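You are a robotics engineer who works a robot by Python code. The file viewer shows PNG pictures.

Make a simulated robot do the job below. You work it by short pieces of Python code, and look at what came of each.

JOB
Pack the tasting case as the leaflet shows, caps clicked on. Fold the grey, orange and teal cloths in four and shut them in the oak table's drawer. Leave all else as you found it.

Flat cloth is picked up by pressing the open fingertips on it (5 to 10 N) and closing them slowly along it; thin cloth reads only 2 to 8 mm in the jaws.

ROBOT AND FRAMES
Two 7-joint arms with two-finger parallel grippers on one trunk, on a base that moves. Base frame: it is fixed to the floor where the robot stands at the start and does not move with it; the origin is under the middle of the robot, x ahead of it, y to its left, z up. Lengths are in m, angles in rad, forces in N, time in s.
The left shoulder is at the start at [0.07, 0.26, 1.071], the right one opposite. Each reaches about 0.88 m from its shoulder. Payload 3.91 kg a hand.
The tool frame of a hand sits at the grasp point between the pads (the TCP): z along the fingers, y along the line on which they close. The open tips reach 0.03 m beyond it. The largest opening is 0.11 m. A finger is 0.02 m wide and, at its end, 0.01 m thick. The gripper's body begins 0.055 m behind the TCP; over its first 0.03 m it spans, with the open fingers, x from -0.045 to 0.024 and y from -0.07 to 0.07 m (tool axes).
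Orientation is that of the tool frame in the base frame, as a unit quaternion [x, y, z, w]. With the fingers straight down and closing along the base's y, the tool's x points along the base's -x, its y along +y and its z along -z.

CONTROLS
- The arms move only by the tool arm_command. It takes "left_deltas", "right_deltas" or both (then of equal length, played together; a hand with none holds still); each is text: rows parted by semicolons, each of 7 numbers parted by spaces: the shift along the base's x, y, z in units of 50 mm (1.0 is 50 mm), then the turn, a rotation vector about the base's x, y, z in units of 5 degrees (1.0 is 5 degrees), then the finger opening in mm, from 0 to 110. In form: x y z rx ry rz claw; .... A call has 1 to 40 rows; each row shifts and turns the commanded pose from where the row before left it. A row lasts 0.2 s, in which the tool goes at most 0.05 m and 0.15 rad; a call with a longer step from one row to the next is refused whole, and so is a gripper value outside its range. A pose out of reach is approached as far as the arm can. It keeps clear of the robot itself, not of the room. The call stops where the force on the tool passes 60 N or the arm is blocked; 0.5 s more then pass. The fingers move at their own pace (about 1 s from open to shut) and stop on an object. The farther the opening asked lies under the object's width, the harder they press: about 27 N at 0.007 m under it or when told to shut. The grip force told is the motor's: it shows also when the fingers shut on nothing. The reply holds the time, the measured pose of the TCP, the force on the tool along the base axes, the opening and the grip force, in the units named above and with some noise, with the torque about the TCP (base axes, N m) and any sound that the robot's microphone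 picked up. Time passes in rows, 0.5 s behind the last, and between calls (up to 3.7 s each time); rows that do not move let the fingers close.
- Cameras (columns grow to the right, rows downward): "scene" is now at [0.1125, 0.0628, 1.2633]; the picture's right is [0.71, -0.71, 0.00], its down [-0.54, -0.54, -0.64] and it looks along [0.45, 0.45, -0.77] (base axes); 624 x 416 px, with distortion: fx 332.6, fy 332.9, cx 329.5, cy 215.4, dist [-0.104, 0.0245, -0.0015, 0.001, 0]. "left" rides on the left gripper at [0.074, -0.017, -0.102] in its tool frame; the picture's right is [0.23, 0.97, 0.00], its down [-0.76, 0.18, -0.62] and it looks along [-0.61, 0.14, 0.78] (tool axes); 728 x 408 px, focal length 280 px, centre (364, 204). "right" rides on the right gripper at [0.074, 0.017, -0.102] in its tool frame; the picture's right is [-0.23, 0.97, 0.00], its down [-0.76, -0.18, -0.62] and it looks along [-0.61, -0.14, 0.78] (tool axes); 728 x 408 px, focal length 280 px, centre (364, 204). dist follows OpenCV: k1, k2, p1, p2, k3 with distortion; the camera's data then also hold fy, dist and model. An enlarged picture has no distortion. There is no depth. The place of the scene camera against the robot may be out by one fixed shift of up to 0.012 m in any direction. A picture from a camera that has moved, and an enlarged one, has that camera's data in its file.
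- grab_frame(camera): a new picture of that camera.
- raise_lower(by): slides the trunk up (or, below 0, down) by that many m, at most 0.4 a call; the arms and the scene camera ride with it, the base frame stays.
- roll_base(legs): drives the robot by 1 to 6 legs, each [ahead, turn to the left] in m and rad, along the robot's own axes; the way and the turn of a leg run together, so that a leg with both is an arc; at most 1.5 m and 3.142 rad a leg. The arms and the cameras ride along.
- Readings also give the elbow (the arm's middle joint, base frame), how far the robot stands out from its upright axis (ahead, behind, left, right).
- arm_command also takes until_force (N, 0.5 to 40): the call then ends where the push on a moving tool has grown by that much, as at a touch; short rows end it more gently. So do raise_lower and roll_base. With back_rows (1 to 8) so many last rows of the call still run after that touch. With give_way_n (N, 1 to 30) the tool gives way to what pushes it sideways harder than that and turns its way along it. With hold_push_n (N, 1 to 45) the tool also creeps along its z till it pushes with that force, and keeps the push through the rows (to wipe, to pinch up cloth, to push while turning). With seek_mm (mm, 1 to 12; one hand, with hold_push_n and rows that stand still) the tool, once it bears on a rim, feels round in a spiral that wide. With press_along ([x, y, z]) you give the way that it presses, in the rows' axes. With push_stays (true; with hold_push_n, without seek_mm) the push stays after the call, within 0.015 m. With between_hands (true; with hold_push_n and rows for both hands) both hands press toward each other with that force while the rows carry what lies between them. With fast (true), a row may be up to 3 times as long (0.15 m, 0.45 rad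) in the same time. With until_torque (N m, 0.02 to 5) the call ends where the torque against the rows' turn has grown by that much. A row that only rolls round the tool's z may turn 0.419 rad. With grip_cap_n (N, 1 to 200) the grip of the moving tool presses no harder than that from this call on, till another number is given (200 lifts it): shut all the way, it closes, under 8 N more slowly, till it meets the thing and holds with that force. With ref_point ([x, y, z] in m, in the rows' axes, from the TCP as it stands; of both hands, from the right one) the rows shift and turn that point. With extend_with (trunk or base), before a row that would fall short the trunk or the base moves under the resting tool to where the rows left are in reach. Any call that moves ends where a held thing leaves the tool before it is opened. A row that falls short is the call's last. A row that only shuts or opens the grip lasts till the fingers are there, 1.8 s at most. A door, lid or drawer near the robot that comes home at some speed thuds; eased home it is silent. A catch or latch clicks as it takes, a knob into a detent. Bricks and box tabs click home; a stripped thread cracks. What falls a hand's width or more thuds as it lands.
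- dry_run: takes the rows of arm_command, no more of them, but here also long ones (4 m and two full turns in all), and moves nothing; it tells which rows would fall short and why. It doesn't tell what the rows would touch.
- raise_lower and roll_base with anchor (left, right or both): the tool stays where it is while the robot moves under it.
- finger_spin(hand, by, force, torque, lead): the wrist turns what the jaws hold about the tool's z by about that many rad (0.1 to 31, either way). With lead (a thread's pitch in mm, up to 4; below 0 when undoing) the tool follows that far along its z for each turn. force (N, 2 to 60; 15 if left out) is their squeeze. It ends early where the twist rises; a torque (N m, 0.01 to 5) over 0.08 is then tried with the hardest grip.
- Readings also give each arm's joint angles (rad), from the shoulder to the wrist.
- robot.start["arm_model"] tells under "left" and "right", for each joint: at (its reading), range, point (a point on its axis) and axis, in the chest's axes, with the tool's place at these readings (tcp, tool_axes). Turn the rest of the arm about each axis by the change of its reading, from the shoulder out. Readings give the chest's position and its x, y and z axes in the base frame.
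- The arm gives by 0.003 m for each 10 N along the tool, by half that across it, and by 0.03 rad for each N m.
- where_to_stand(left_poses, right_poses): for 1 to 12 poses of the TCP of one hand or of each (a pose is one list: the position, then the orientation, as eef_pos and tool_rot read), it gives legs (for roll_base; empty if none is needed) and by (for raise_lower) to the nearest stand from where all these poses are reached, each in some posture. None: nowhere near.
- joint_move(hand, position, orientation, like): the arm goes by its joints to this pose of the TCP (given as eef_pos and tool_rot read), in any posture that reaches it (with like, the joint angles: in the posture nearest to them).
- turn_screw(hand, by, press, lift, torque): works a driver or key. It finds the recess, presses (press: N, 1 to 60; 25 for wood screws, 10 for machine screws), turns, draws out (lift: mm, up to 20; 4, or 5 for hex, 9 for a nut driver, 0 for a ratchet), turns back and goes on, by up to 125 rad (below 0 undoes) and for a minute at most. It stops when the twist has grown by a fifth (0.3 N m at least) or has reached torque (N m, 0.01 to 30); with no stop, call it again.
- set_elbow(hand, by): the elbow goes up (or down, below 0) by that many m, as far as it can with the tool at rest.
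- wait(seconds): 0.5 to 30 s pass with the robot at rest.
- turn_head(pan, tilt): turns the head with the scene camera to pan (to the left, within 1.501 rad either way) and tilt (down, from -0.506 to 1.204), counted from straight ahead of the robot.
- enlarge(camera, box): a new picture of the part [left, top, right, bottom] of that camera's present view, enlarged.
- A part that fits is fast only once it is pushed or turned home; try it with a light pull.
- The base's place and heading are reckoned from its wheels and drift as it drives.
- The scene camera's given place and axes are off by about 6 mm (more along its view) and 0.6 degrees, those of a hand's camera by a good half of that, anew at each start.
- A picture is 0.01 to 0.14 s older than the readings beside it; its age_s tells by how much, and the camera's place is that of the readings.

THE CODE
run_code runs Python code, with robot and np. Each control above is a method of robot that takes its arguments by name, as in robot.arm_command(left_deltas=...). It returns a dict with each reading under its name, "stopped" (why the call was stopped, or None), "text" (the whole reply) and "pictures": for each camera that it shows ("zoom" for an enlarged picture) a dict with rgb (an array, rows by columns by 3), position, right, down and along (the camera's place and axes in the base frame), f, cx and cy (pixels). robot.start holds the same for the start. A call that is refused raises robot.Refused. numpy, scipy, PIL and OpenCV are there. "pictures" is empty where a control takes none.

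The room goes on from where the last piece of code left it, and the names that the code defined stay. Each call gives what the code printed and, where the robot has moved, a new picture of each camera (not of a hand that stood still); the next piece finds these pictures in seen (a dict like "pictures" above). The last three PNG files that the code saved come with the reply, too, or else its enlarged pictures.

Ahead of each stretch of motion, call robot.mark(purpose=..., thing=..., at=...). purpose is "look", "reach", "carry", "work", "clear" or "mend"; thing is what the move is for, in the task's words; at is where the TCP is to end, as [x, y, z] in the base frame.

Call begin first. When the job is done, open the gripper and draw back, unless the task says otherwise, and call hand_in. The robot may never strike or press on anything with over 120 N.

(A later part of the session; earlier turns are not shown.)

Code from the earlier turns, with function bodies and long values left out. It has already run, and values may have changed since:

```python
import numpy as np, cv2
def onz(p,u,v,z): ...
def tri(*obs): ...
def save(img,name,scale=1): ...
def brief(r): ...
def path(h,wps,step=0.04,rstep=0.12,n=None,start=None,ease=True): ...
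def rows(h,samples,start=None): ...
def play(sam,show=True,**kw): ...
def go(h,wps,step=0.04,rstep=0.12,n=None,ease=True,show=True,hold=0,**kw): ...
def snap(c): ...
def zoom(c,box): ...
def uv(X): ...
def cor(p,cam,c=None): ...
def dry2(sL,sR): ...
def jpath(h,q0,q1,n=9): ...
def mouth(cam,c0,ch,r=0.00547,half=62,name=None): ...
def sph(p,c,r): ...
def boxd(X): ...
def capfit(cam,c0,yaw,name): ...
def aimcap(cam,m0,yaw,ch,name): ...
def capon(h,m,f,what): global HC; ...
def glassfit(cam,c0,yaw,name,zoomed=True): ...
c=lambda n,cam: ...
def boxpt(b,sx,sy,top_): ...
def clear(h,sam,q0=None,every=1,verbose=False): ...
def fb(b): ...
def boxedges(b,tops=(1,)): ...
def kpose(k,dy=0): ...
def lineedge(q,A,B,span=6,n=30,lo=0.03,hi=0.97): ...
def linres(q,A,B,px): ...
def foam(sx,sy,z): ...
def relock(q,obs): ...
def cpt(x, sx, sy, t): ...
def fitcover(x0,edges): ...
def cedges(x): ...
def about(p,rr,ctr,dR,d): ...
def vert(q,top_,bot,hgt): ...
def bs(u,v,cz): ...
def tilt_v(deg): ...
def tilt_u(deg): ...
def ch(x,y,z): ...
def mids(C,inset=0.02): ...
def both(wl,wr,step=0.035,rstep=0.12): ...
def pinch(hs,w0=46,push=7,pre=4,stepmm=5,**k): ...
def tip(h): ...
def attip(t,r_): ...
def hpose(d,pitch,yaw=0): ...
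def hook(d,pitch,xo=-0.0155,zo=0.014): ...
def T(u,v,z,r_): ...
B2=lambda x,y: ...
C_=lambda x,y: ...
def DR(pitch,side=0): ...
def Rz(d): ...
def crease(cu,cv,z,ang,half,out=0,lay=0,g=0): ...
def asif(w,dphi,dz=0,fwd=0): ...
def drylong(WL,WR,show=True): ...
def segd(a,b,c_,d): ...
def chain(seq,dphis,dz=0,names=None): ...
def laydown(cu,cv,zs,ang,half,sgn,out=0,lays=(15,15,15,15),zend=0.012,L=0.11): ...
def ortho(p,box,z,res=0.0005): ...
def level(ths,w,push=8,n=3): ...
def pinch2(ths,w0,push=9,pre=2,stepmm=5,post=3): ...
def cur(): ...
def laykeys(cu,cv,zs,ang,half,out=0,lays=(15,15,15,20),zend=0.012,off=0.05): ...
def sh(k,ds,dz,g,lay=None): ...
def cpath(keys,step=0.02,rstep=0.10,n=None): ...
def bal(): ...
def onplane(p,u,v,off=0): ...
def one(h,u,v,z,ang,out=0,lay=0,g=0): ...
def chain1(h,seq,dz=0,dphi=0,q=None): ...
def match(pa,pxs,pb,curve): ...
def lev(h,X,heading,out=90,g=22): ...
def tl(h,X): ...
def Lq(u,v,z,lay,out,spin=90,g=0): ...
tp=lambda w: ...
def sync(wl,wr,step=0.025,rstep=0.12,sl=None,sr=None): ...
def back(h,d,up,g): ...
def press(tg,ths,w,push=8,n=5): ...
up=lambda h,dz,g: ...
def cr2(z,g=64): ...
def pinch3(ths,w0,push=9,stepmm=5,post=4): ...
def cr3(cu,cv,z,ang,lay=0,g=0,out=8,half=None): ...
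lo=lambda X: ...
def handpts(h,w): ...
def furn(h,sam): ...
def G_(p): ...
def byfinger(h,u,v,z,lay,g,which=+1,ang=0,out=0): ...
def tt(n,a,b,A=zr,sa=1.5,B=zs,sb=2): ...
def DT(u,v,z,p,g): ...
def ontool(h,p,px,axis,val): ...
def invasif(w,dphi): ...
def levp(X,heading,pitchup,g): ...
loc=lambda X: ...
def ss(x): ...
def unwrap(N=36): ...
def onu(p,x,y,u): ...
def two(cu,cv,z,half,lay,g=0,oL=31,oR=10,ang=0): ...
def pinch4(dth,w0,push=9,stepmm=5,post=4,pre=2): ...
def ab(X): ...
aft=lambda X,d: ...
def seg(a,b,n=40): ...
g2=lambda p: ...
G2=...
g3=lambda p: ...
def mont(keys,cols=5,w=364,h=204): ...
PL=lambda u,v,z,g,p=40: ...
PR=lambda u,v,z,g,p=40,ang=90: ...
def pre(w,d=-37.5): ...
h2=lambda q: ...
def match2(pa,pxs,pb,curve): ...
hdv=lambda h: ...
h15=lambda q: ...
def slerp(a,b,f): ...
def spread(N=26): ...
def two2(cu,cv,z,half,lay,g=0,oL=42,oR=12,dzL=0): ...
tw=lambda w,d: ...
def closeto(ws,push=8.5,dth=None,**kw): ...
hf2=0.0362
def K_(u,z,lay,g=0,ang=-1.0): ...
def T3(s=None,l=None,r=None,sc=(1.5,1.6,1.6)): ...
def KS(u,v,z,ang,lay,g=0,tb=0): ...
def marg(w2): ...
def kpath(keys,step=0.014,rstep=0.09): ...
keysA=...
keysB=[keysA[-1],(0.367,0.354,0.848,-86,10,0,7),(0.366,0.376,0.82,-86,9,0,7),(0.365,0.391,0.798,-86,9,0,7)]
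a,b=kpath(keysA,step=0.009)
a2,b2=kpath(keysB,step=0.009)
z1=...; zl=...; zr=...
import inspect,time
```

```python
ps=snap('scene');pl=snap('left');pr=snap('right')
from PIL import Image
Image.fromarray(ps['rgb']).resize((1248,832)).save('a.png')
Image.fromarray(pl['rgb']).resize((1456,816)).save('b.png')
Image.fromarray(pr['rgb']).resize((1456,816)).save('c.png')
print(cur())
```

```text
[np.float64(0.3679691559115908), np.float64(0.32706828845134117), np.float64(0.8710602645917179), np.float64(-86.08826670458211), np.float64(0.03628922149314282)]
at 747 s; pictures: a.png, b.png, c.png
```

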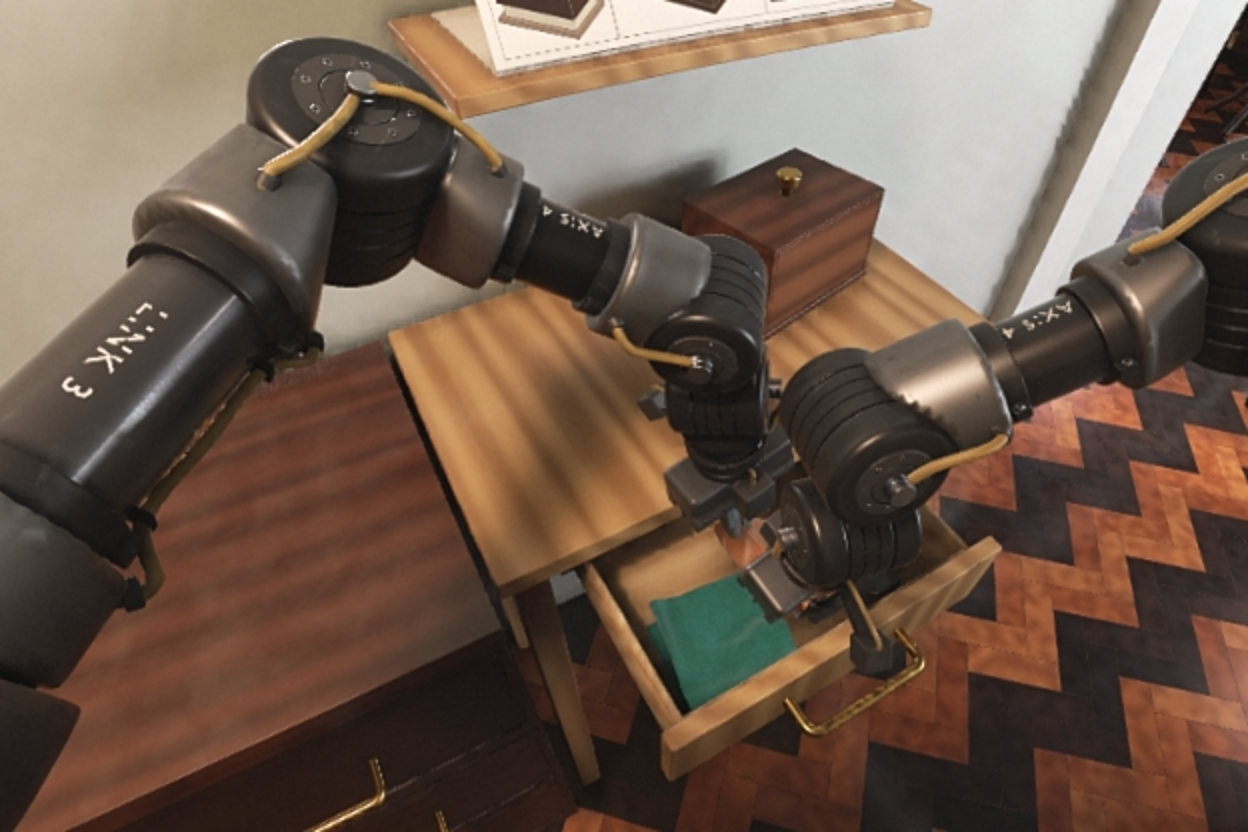

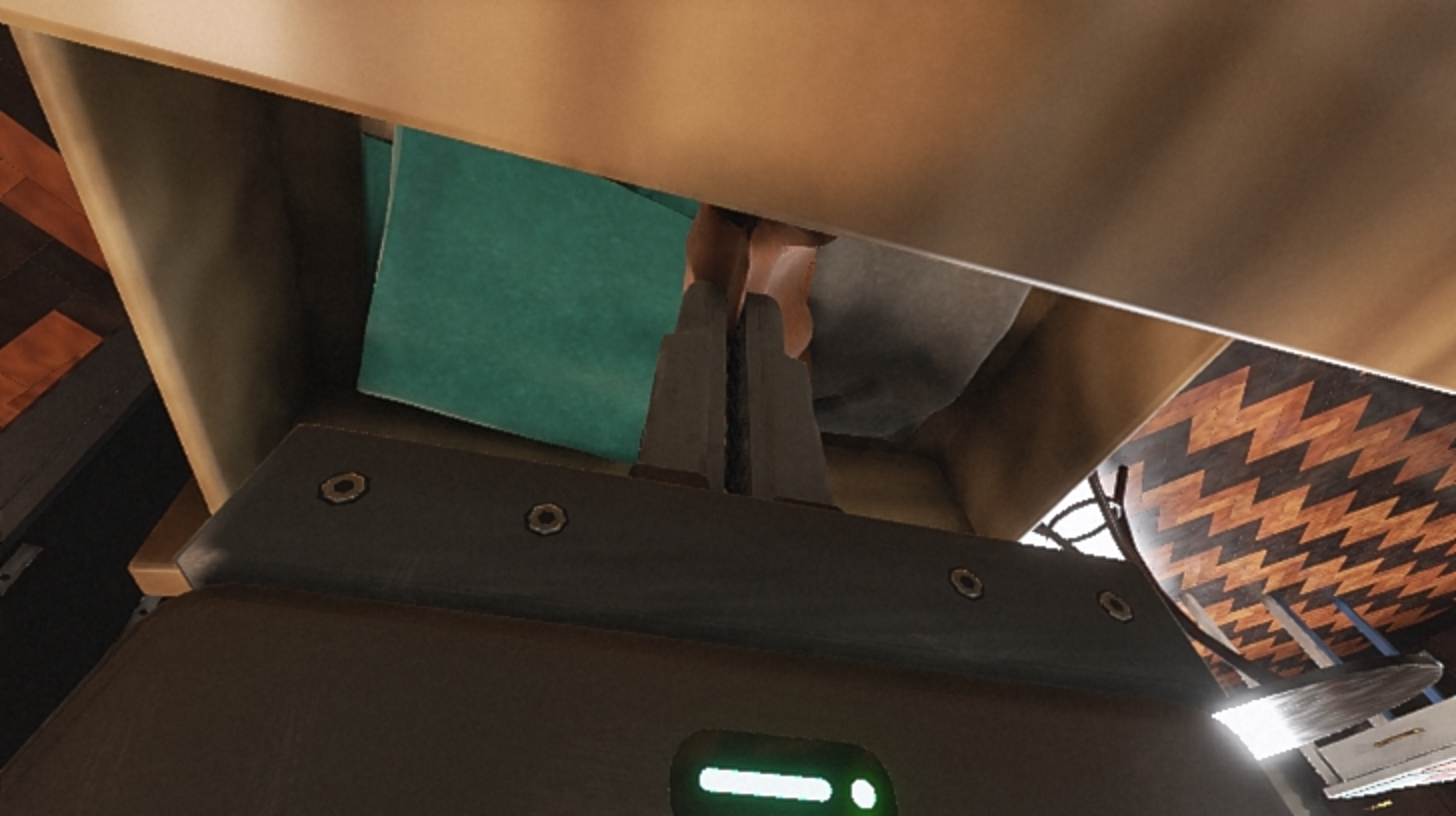

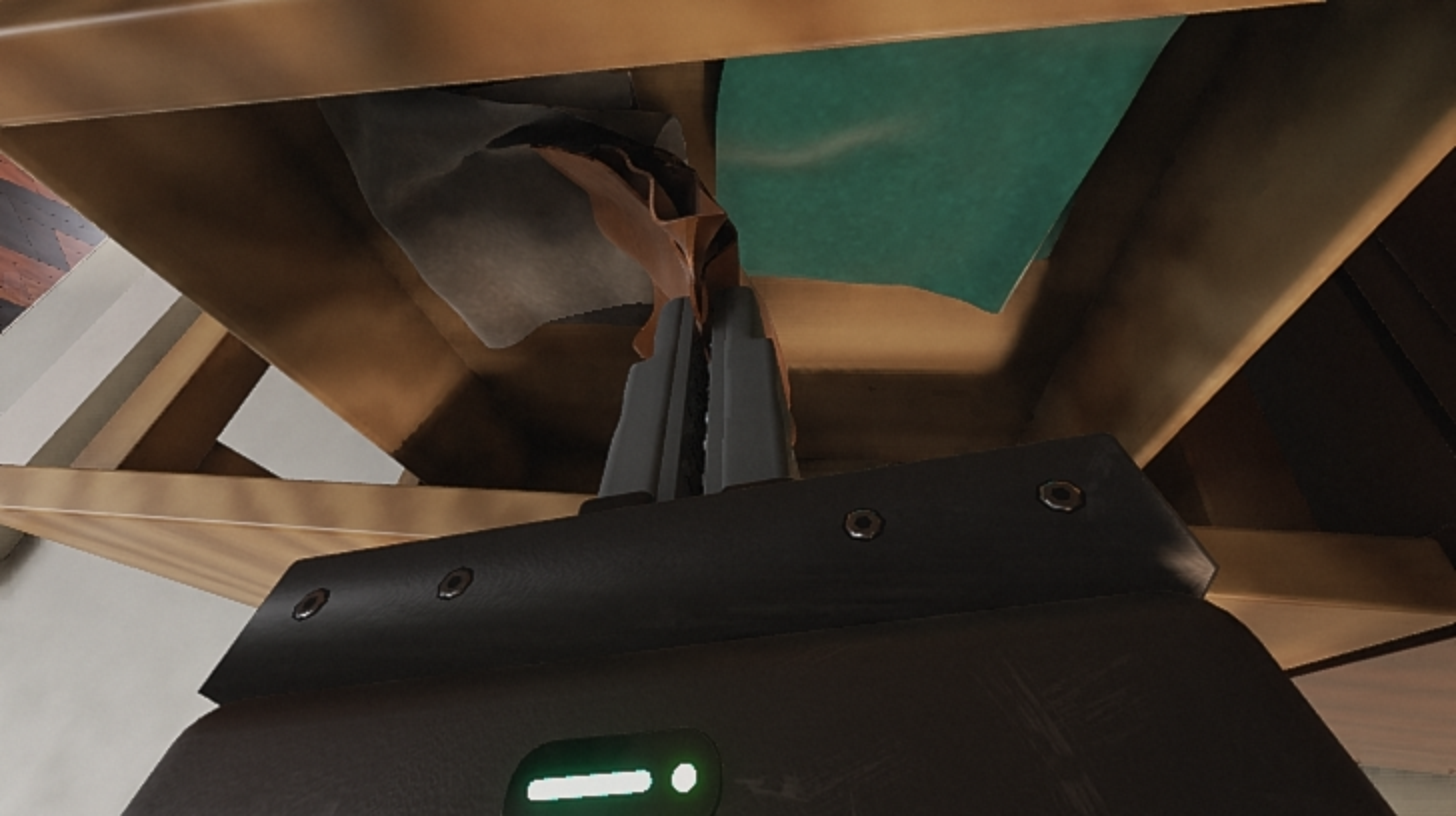

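```python
hf2=0.0358
a2,b2=kpath(keysB,step=0.009)
furn('left',a2);furn('right',b2)
if dry2(a2,b2):
    robot.mark(purpose='carry',thing='orange cloth, laid folded into the drawer',at=[float(x) for x in b2[-1][0]])
    r=play({'left':a2,'right':b2},until_force=15)
ps=snap('scene');pl=snap('left');pr=snap('right')
save(G_(zoom('scene',[280,230,480,380])),'a.png');save(G_(pl),'b.png',2);save(G_(pr),'c.png',2)
print(np.round(cur(),4))
```

```text
left {'table': (0.01, 12), 'panel': (0.085, 12), 'fwall': (0.079, 12), 'lwall': (0.021, 12), 'rwall': (0.186, 0), 'cab': (0.101, 12)}
right {'table': (0.089, 10), 'panel': (0.009, 12), 'fwall': (0.012, 12), 'lwall': (0.015, 12), 'rwall': (0.173, 0), 'cab': (0.127, 12)}
every row is in reach
t=751.6 stopped=None
 left: p=[0.3269, 0.4614, 0.8277] z=[ 0.009 -0.161 -0.987] y=[ 0.232 -0.96   0.159] F=[-1.5, -0.8, 0.5] T=[0.05, -0.06, 0.03] w=0.003 g=26.9 elb=[0.412, 0.673, 1.228]
 right: p=[0.248, 0.4416, 0.8269] z=[ 0.303 -0.076 -0.95 ] y=[-0.232  0.961 -0.151] F=[1.1, 0.3, -0.2] T=[-0.06, -0.03, 0.02] w=0.0032 g=26.8 elb=[0.196, 0.254, 1.195]
  | left joints allow a turn about the tool's z of: [3.84, -2.443]
  | right joints allow a turn about the tool's z of: [0.175, -2.967]
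[  0.3648   0.391    0.7982 -86.079    0.0361]
at 752 s; pictures: scene, right, left, a.png, b.png, c.png
```

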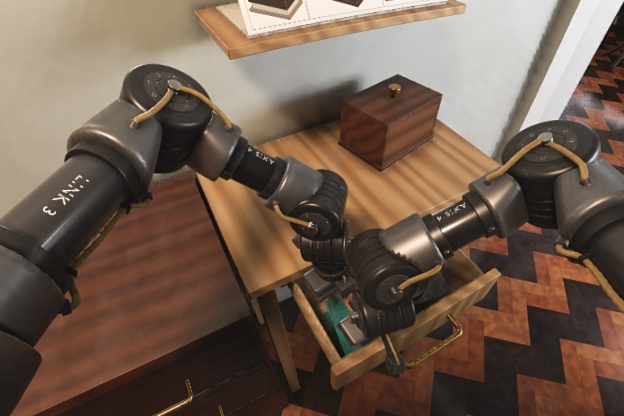

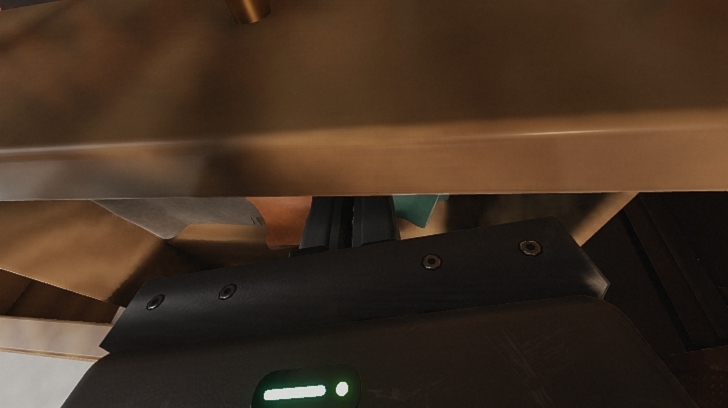

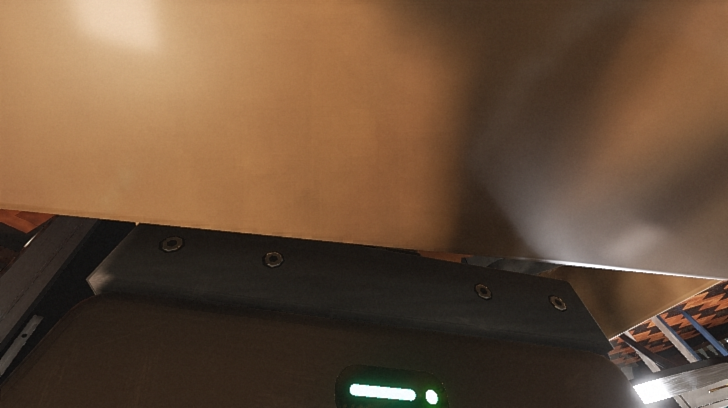

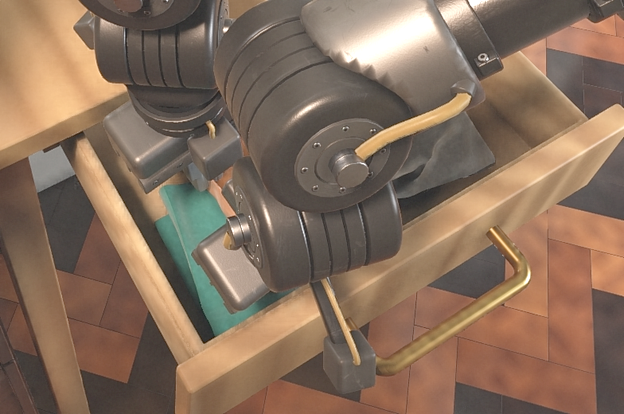

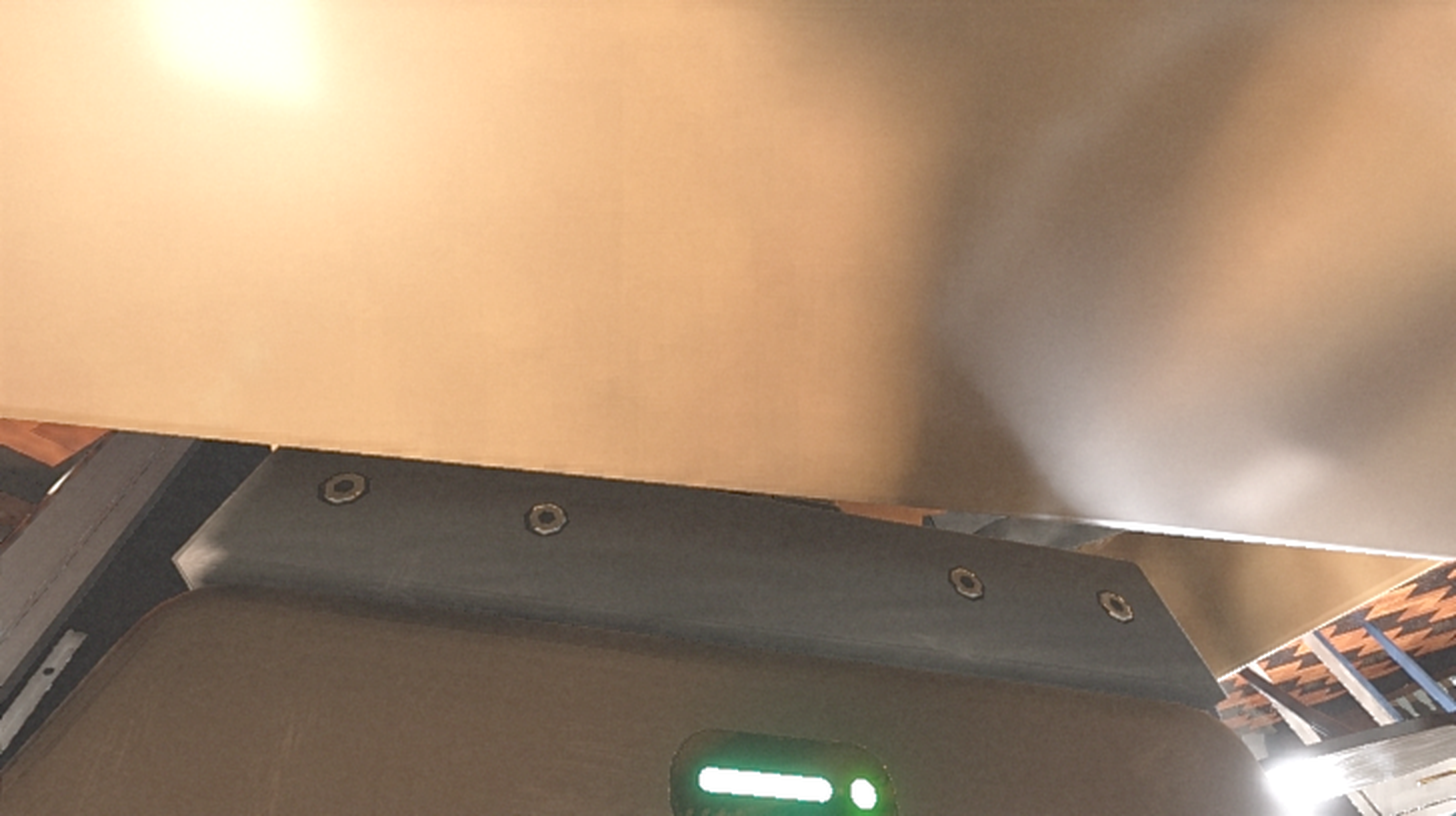

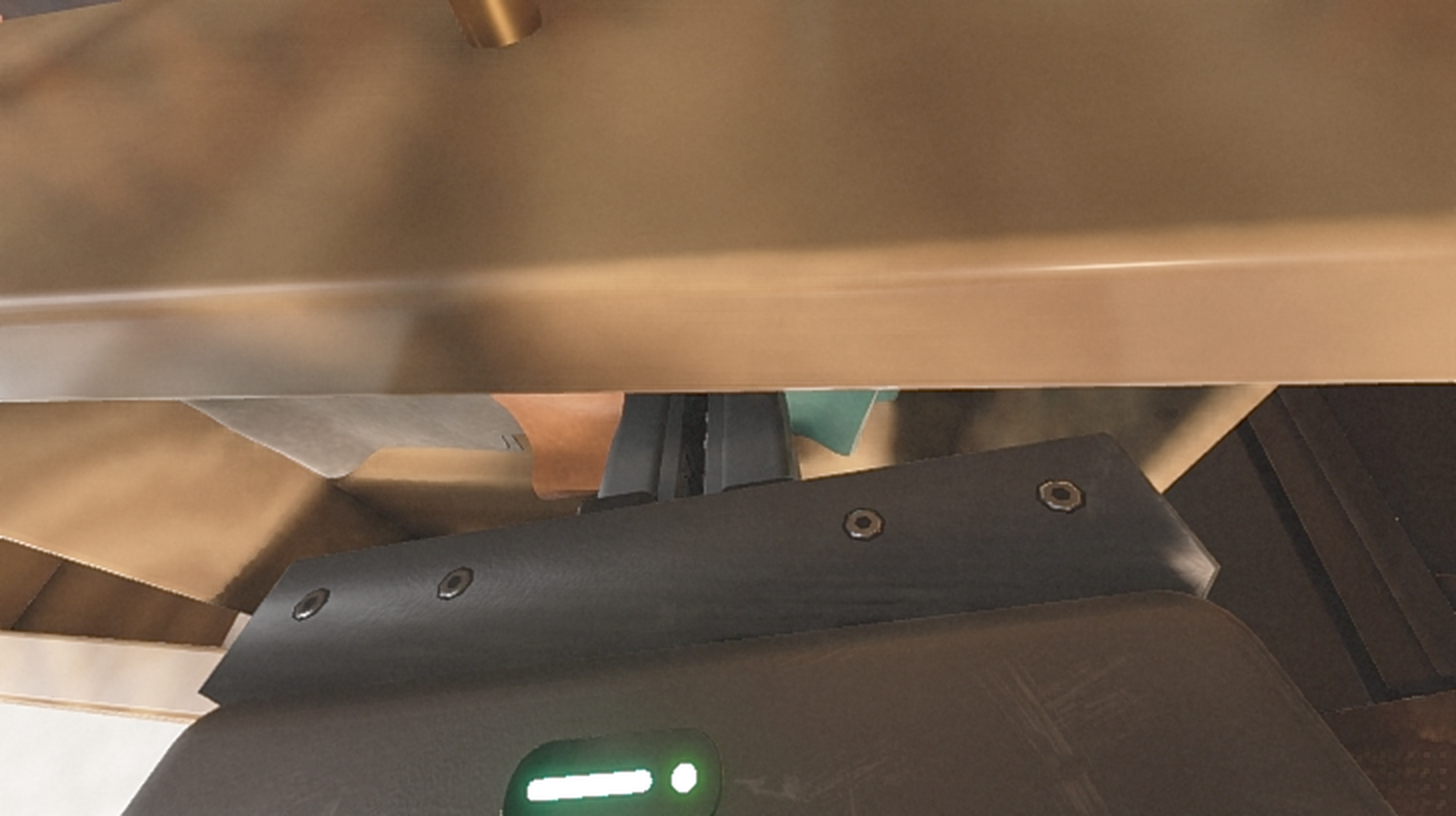

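```python
keysC=[(0.365,0.391,0.798,-86,9,20,7),(0.365,0.396,0.801,-86,9,20,7),(0.365,0.404,0.811,-86,9,20,7),(0.365,0.411,0.826,-86,9,20,7),(0.366,0.412,0.85,-86,9,20,7),(0.368,0.405,0.895,-86,9,20,7)]
a3,b3=kpath(keysC,step=0.008)
furn('left',a3);furn('right',b3);print(len(a3))
dry2(a3,b3)
```

```text
left {'table': (0.011, 1), 'panel': (0.086, 0), 'fwall': (0.079, 0), 'lwall': (0.023, 0), 'rwall': (0.213, 0), 'cab': (0.085, 5)}
right {'table': (0.089, 0), 'panel': (0.009, 0), 'fwall': (0.014, 0), 'lwall': (0.015, 0), 'rwall': (0.203, 0), 'cab': (0.11, 5)}
16
every row is in reach
at 752 s; pictures: scene
```

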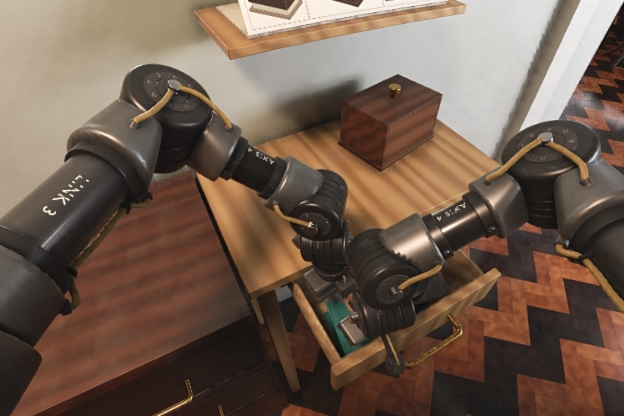

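```python
robot.mark(purpose='clear',thing='orange cloth',at=[float(x) for x in b3[-1][0]])
s0=KS(*keysC[0])
r=play({'left':[s0[0]]*2+a3,'right':[s0[1]]*2+b3},until_force=15)
ps=snap('scene');pl=snap('left');pr=snap('right')
save(G_(zoom('scene',[280,230,480,380])),'a.png');save(G_(pl),'b.png',2);save(G_(pr),'c.png',2)
print(np.round(cur(),4))
```

```text
t=757.0 stopped=None
 left: p=[0.3283, 0.4756, 0.9246] z=[ 0.001 -0.158 -0.987] y=[ 0.235 -0.96   0.154] F=[-0.2, -0.5, -0.1] T=[0.07, -0.03, -0.01] w=0.02 g=0.1 elb=[0.42, 0.698, 1.306]
 right: p=[0.2495, 0.4555, 0.9237] z=[ 0.303 -0.076 -0.95 ] y=[-0.232  0.961 -0.151] F=[-0.3, 0.2, -0.2] T=[-0.06, -0.05, -0.02] w=0.0203 g=0.0 elb=[0.201, 0.257, 1.253]
  | left joints allow a turn about the tool's z of: [4.014, -2.269]
  | right joints allow a turn about the tool's z of: [0.0, -2.967]
[  0.3685   0.4047   0.8951 -85.7114   0.036 ]
at 757 s; pictures: scene, right, left, a.png, b.png, c.png
```

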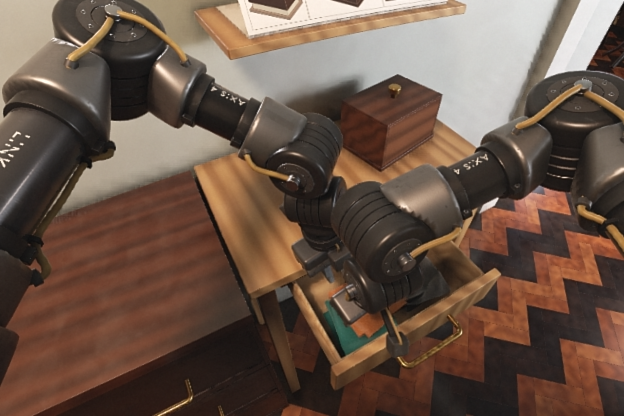

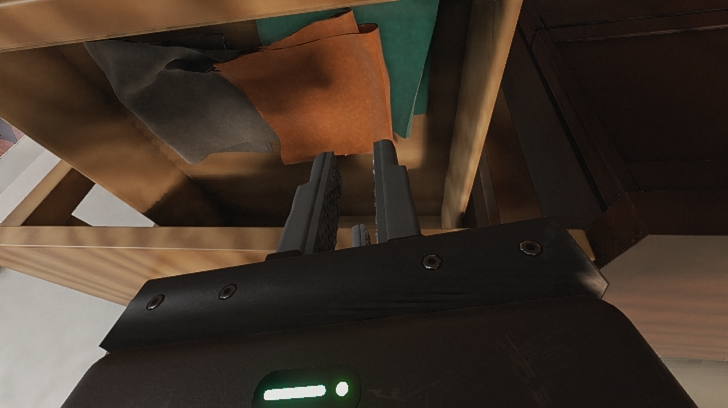

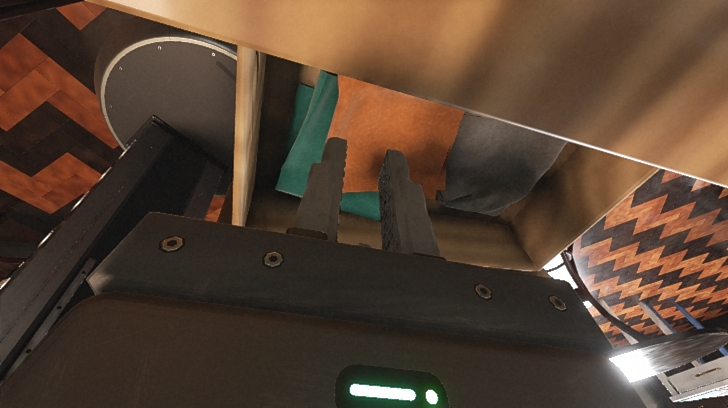

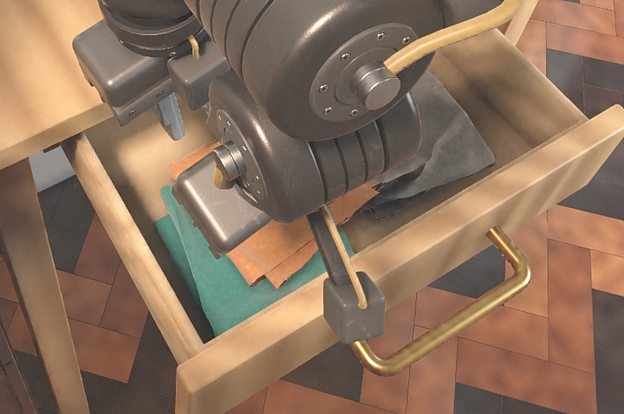

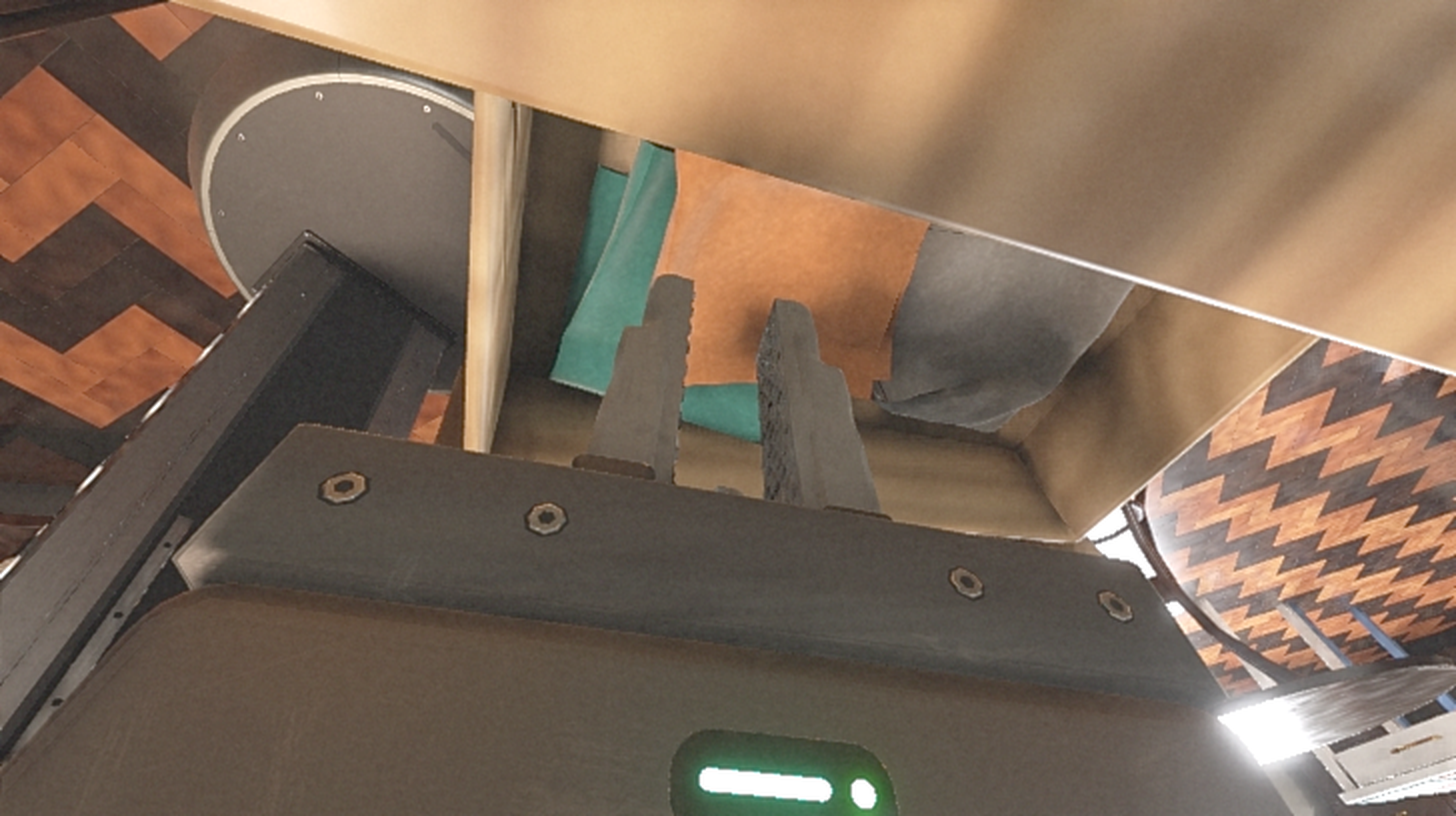

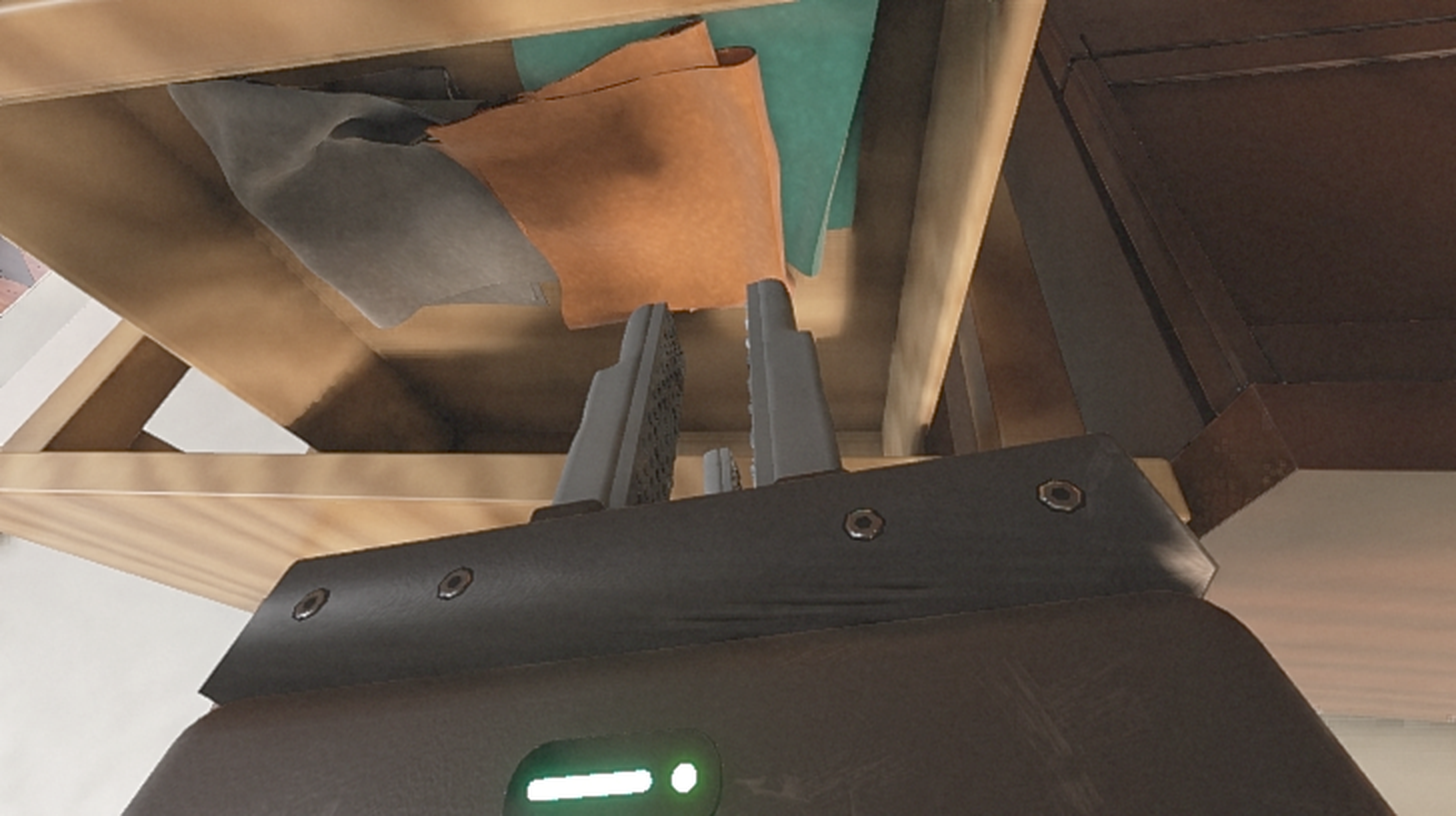

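```python
zr1=zoom('right',[170,0,430,146]);zr2=zoom('right',[190,10,310,110]);zl1=zoom('left',[260,60,540,230])
save(G_(zr1),'a.png',2);save(G2(zr2),'b.png',2.5);save(G_(zl1),'c.png',2)
print(zr1['rgb'].shape,zr2['rgb'].shape,zl1['rgb'].shape)
```

```text
(408, 728, 3) (408, 728, 3) (408, 728, 3)
at 757 s; pictures: a.png, b.png, c.png
```

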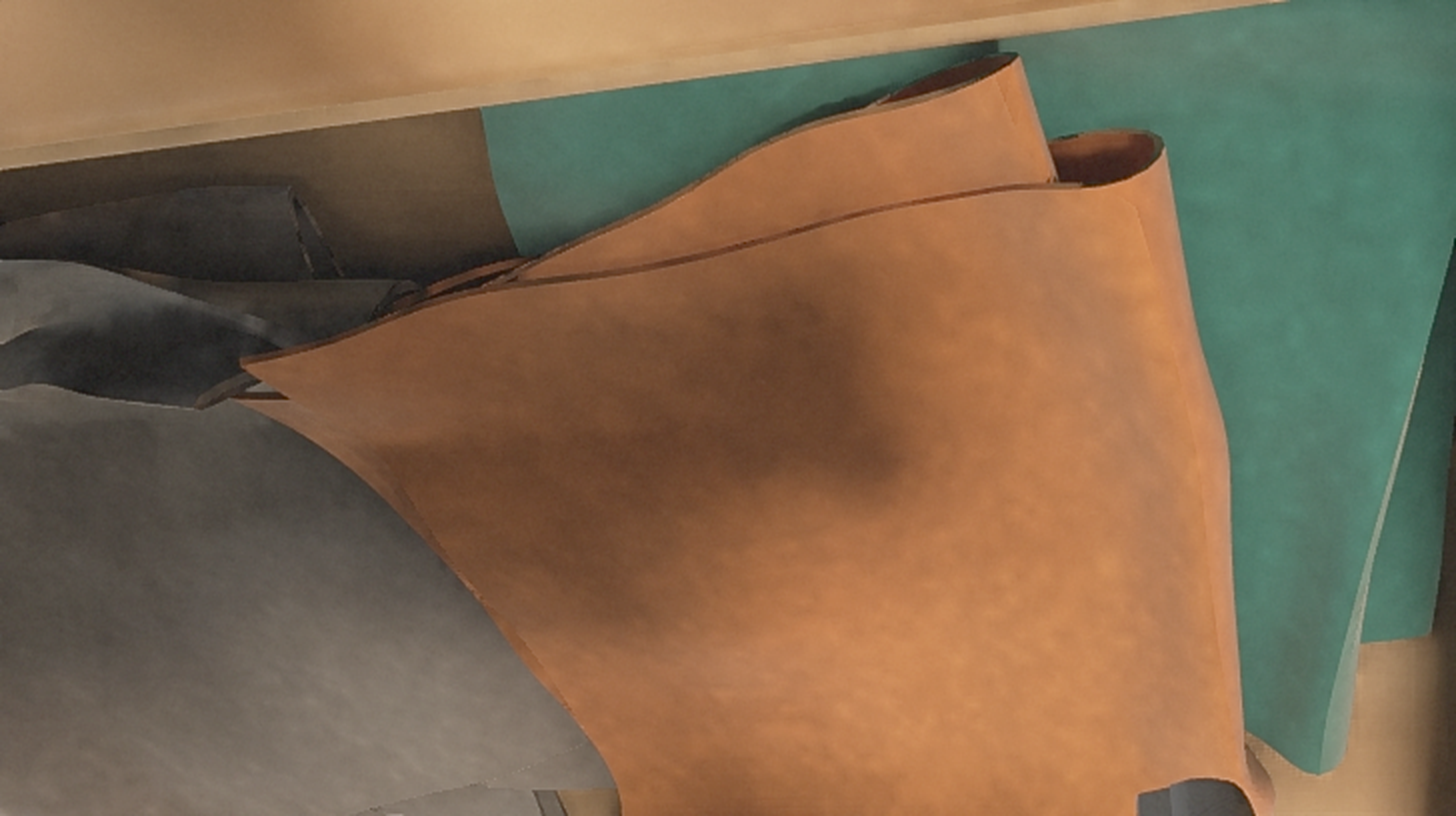

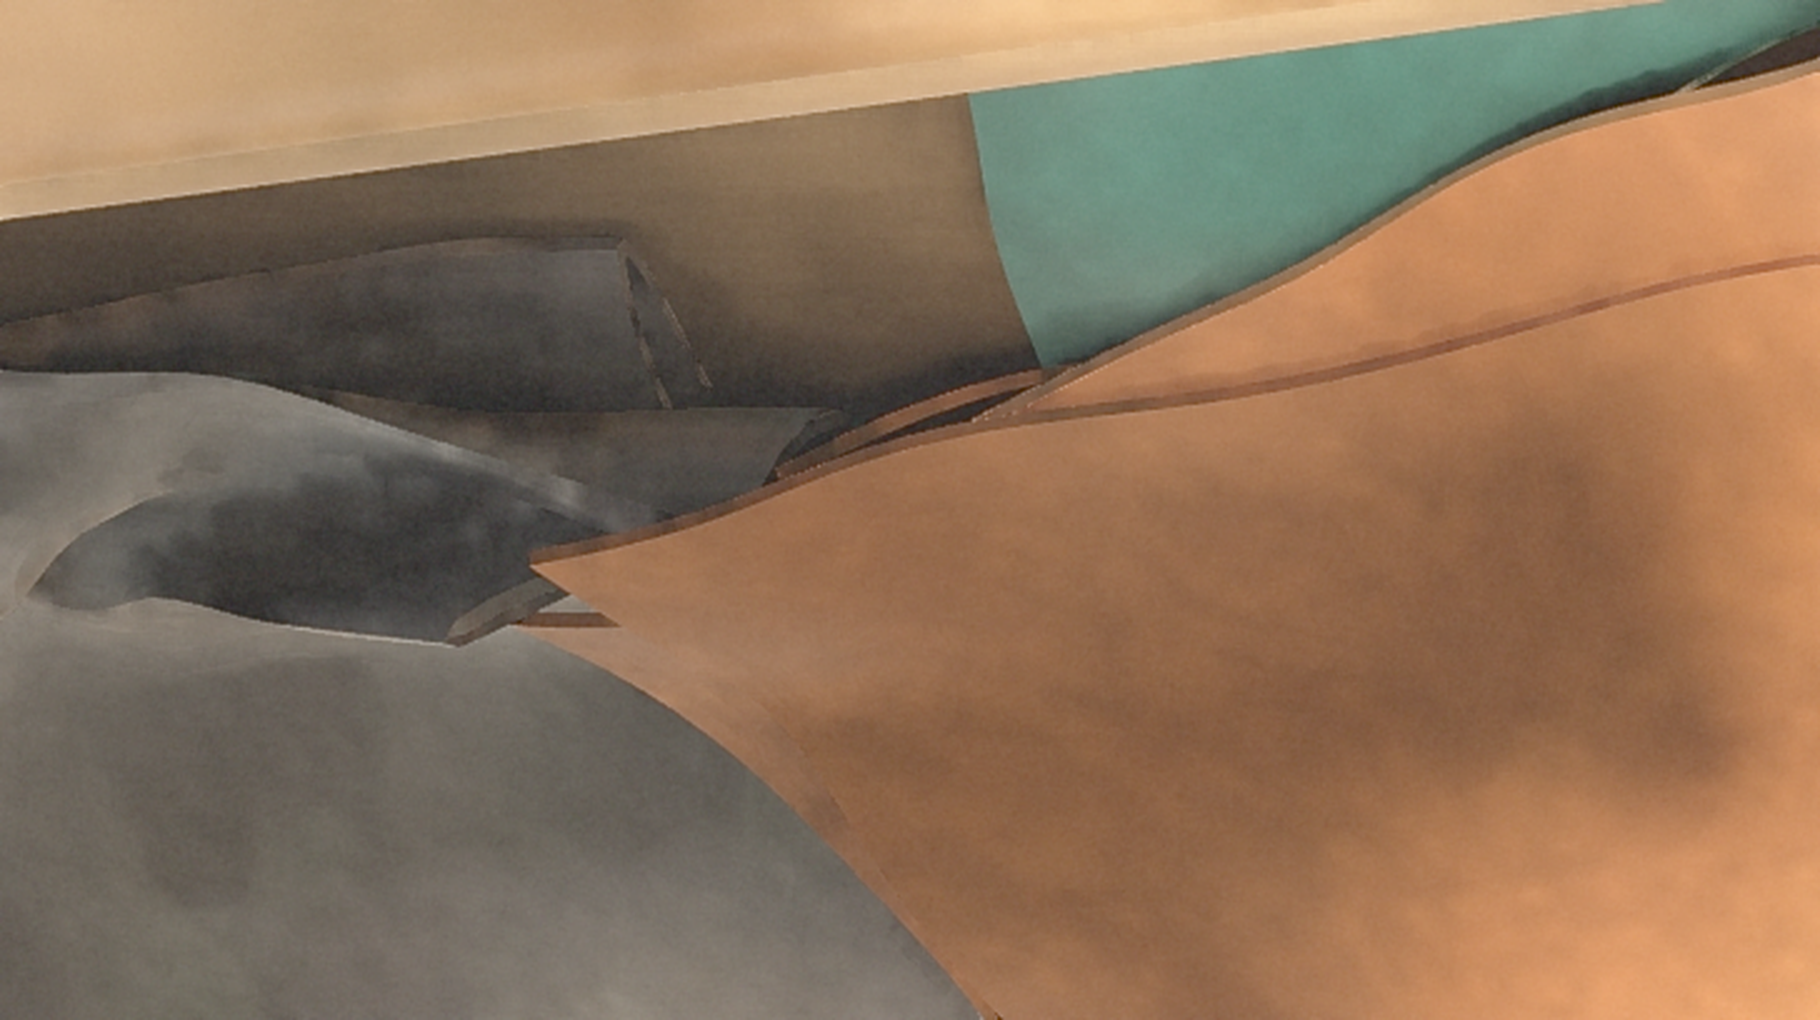

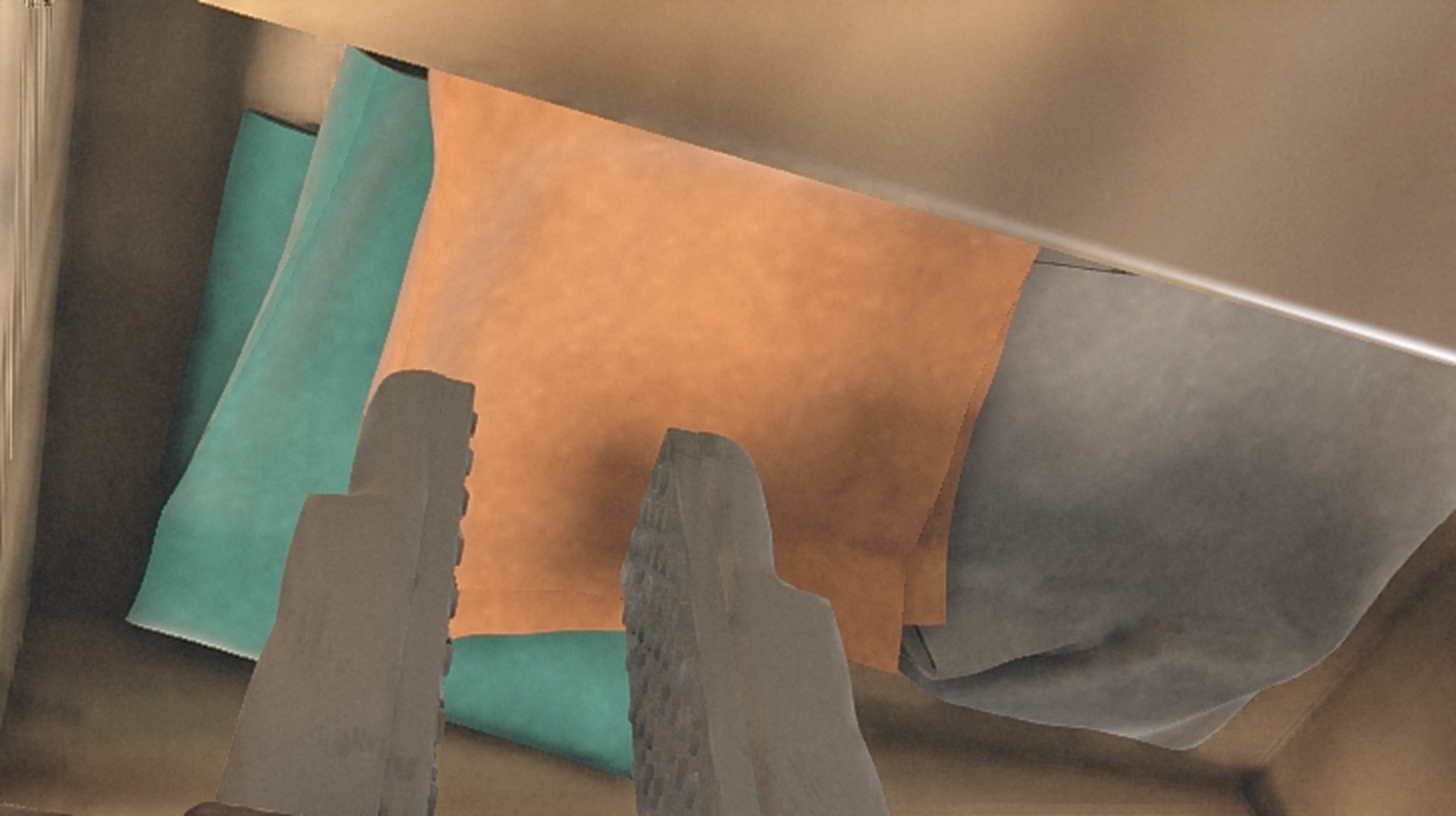

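```python
for n,l,r_ in [('top corner',(897,672),(243,362)),('2nd corner',(945,622),(232,400)),('teal curl',(348,46),(1325,772)),('teal low corner',(246,110),(1432,632)),('grey corner',(935,678),(197,406)),('grey near right',(1190,750),None)]:
    if r_ is None: continue
    X,e=tri((zl1,l[0]/2,l[1]/2),(zr1,r_[0]/2,r_[1]/2));print(n,uv(X).round(4),e)
for z in (0.78,0.79):
    print(z,[uv(onz(zr1,x/2,y/2,z)).round(3).tolist() for x,y in [(1015,55),(1165,140),(1228,450),(1245,740),(520,260),(380,310),(620,800)]])
    print(z,[uv(onz(pr,x/2,y/2,z)).round(3).tolist() for x,y in [(570,328),(660,312),(790,285)]])
o1=ortho(G_(pr),(0.26,0.47,0.12,0.49),0.785,res=0.0004);o2=ortho(G_(pl),(0.26,0.47,0.12,0.49),0.785,res=0.0004)
save(np.vstack([o1,o2]),'a.png')
zs=zoom('scene',[315,275,425,360]);save(G_(zs),'b.png',2)
```

```text
top corner [0.3162 0.2835 0.804 ] [0.0011, 0.0011]
2nd corner [0.3257 0.2718 0.7949] [0.0014, 0.0014]
teal curl [0.4141 0.4265 0.7896] [0.0037, 0.0037]
teal low corner [0.396  0.4425 0.7775] [0.0014, 0.0014]
grey corner [0.3192 0.2765 0.8082] [0.0013, 0.0013]
0.78 [[0.303, 0.389, 0.78], [0.315, 0.406, 0.78], [0.358, 0.41, 0.78], [0.415, 0.409, 0.78], [0.319, 0.314, 0.78], [0.323, 0.29, 0.78], [0.42, 0.286, 0.78]]
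0.78 [[0.453, 0.277, 0.78], [0.443, 0.336, 0.78], [0.428, 0.41, 0.78]]
0.79 [[0.299, 0.39, 0.79], [0.31, 0.407, 0.79], [0.352, 0.411, 0.79], [0.406, 0.41, 0.79], [0.315, 0.319, 0.79], [0.319, 0.296, 0.79], [0.411, 0.293, 0.79]]
0.79 [[0.442, 0.284, 0.79], [0.433, 0.34, 0.79], [0.419, 0.411, 0.79]]
at 757 s; pictures: a.png, b.png
```

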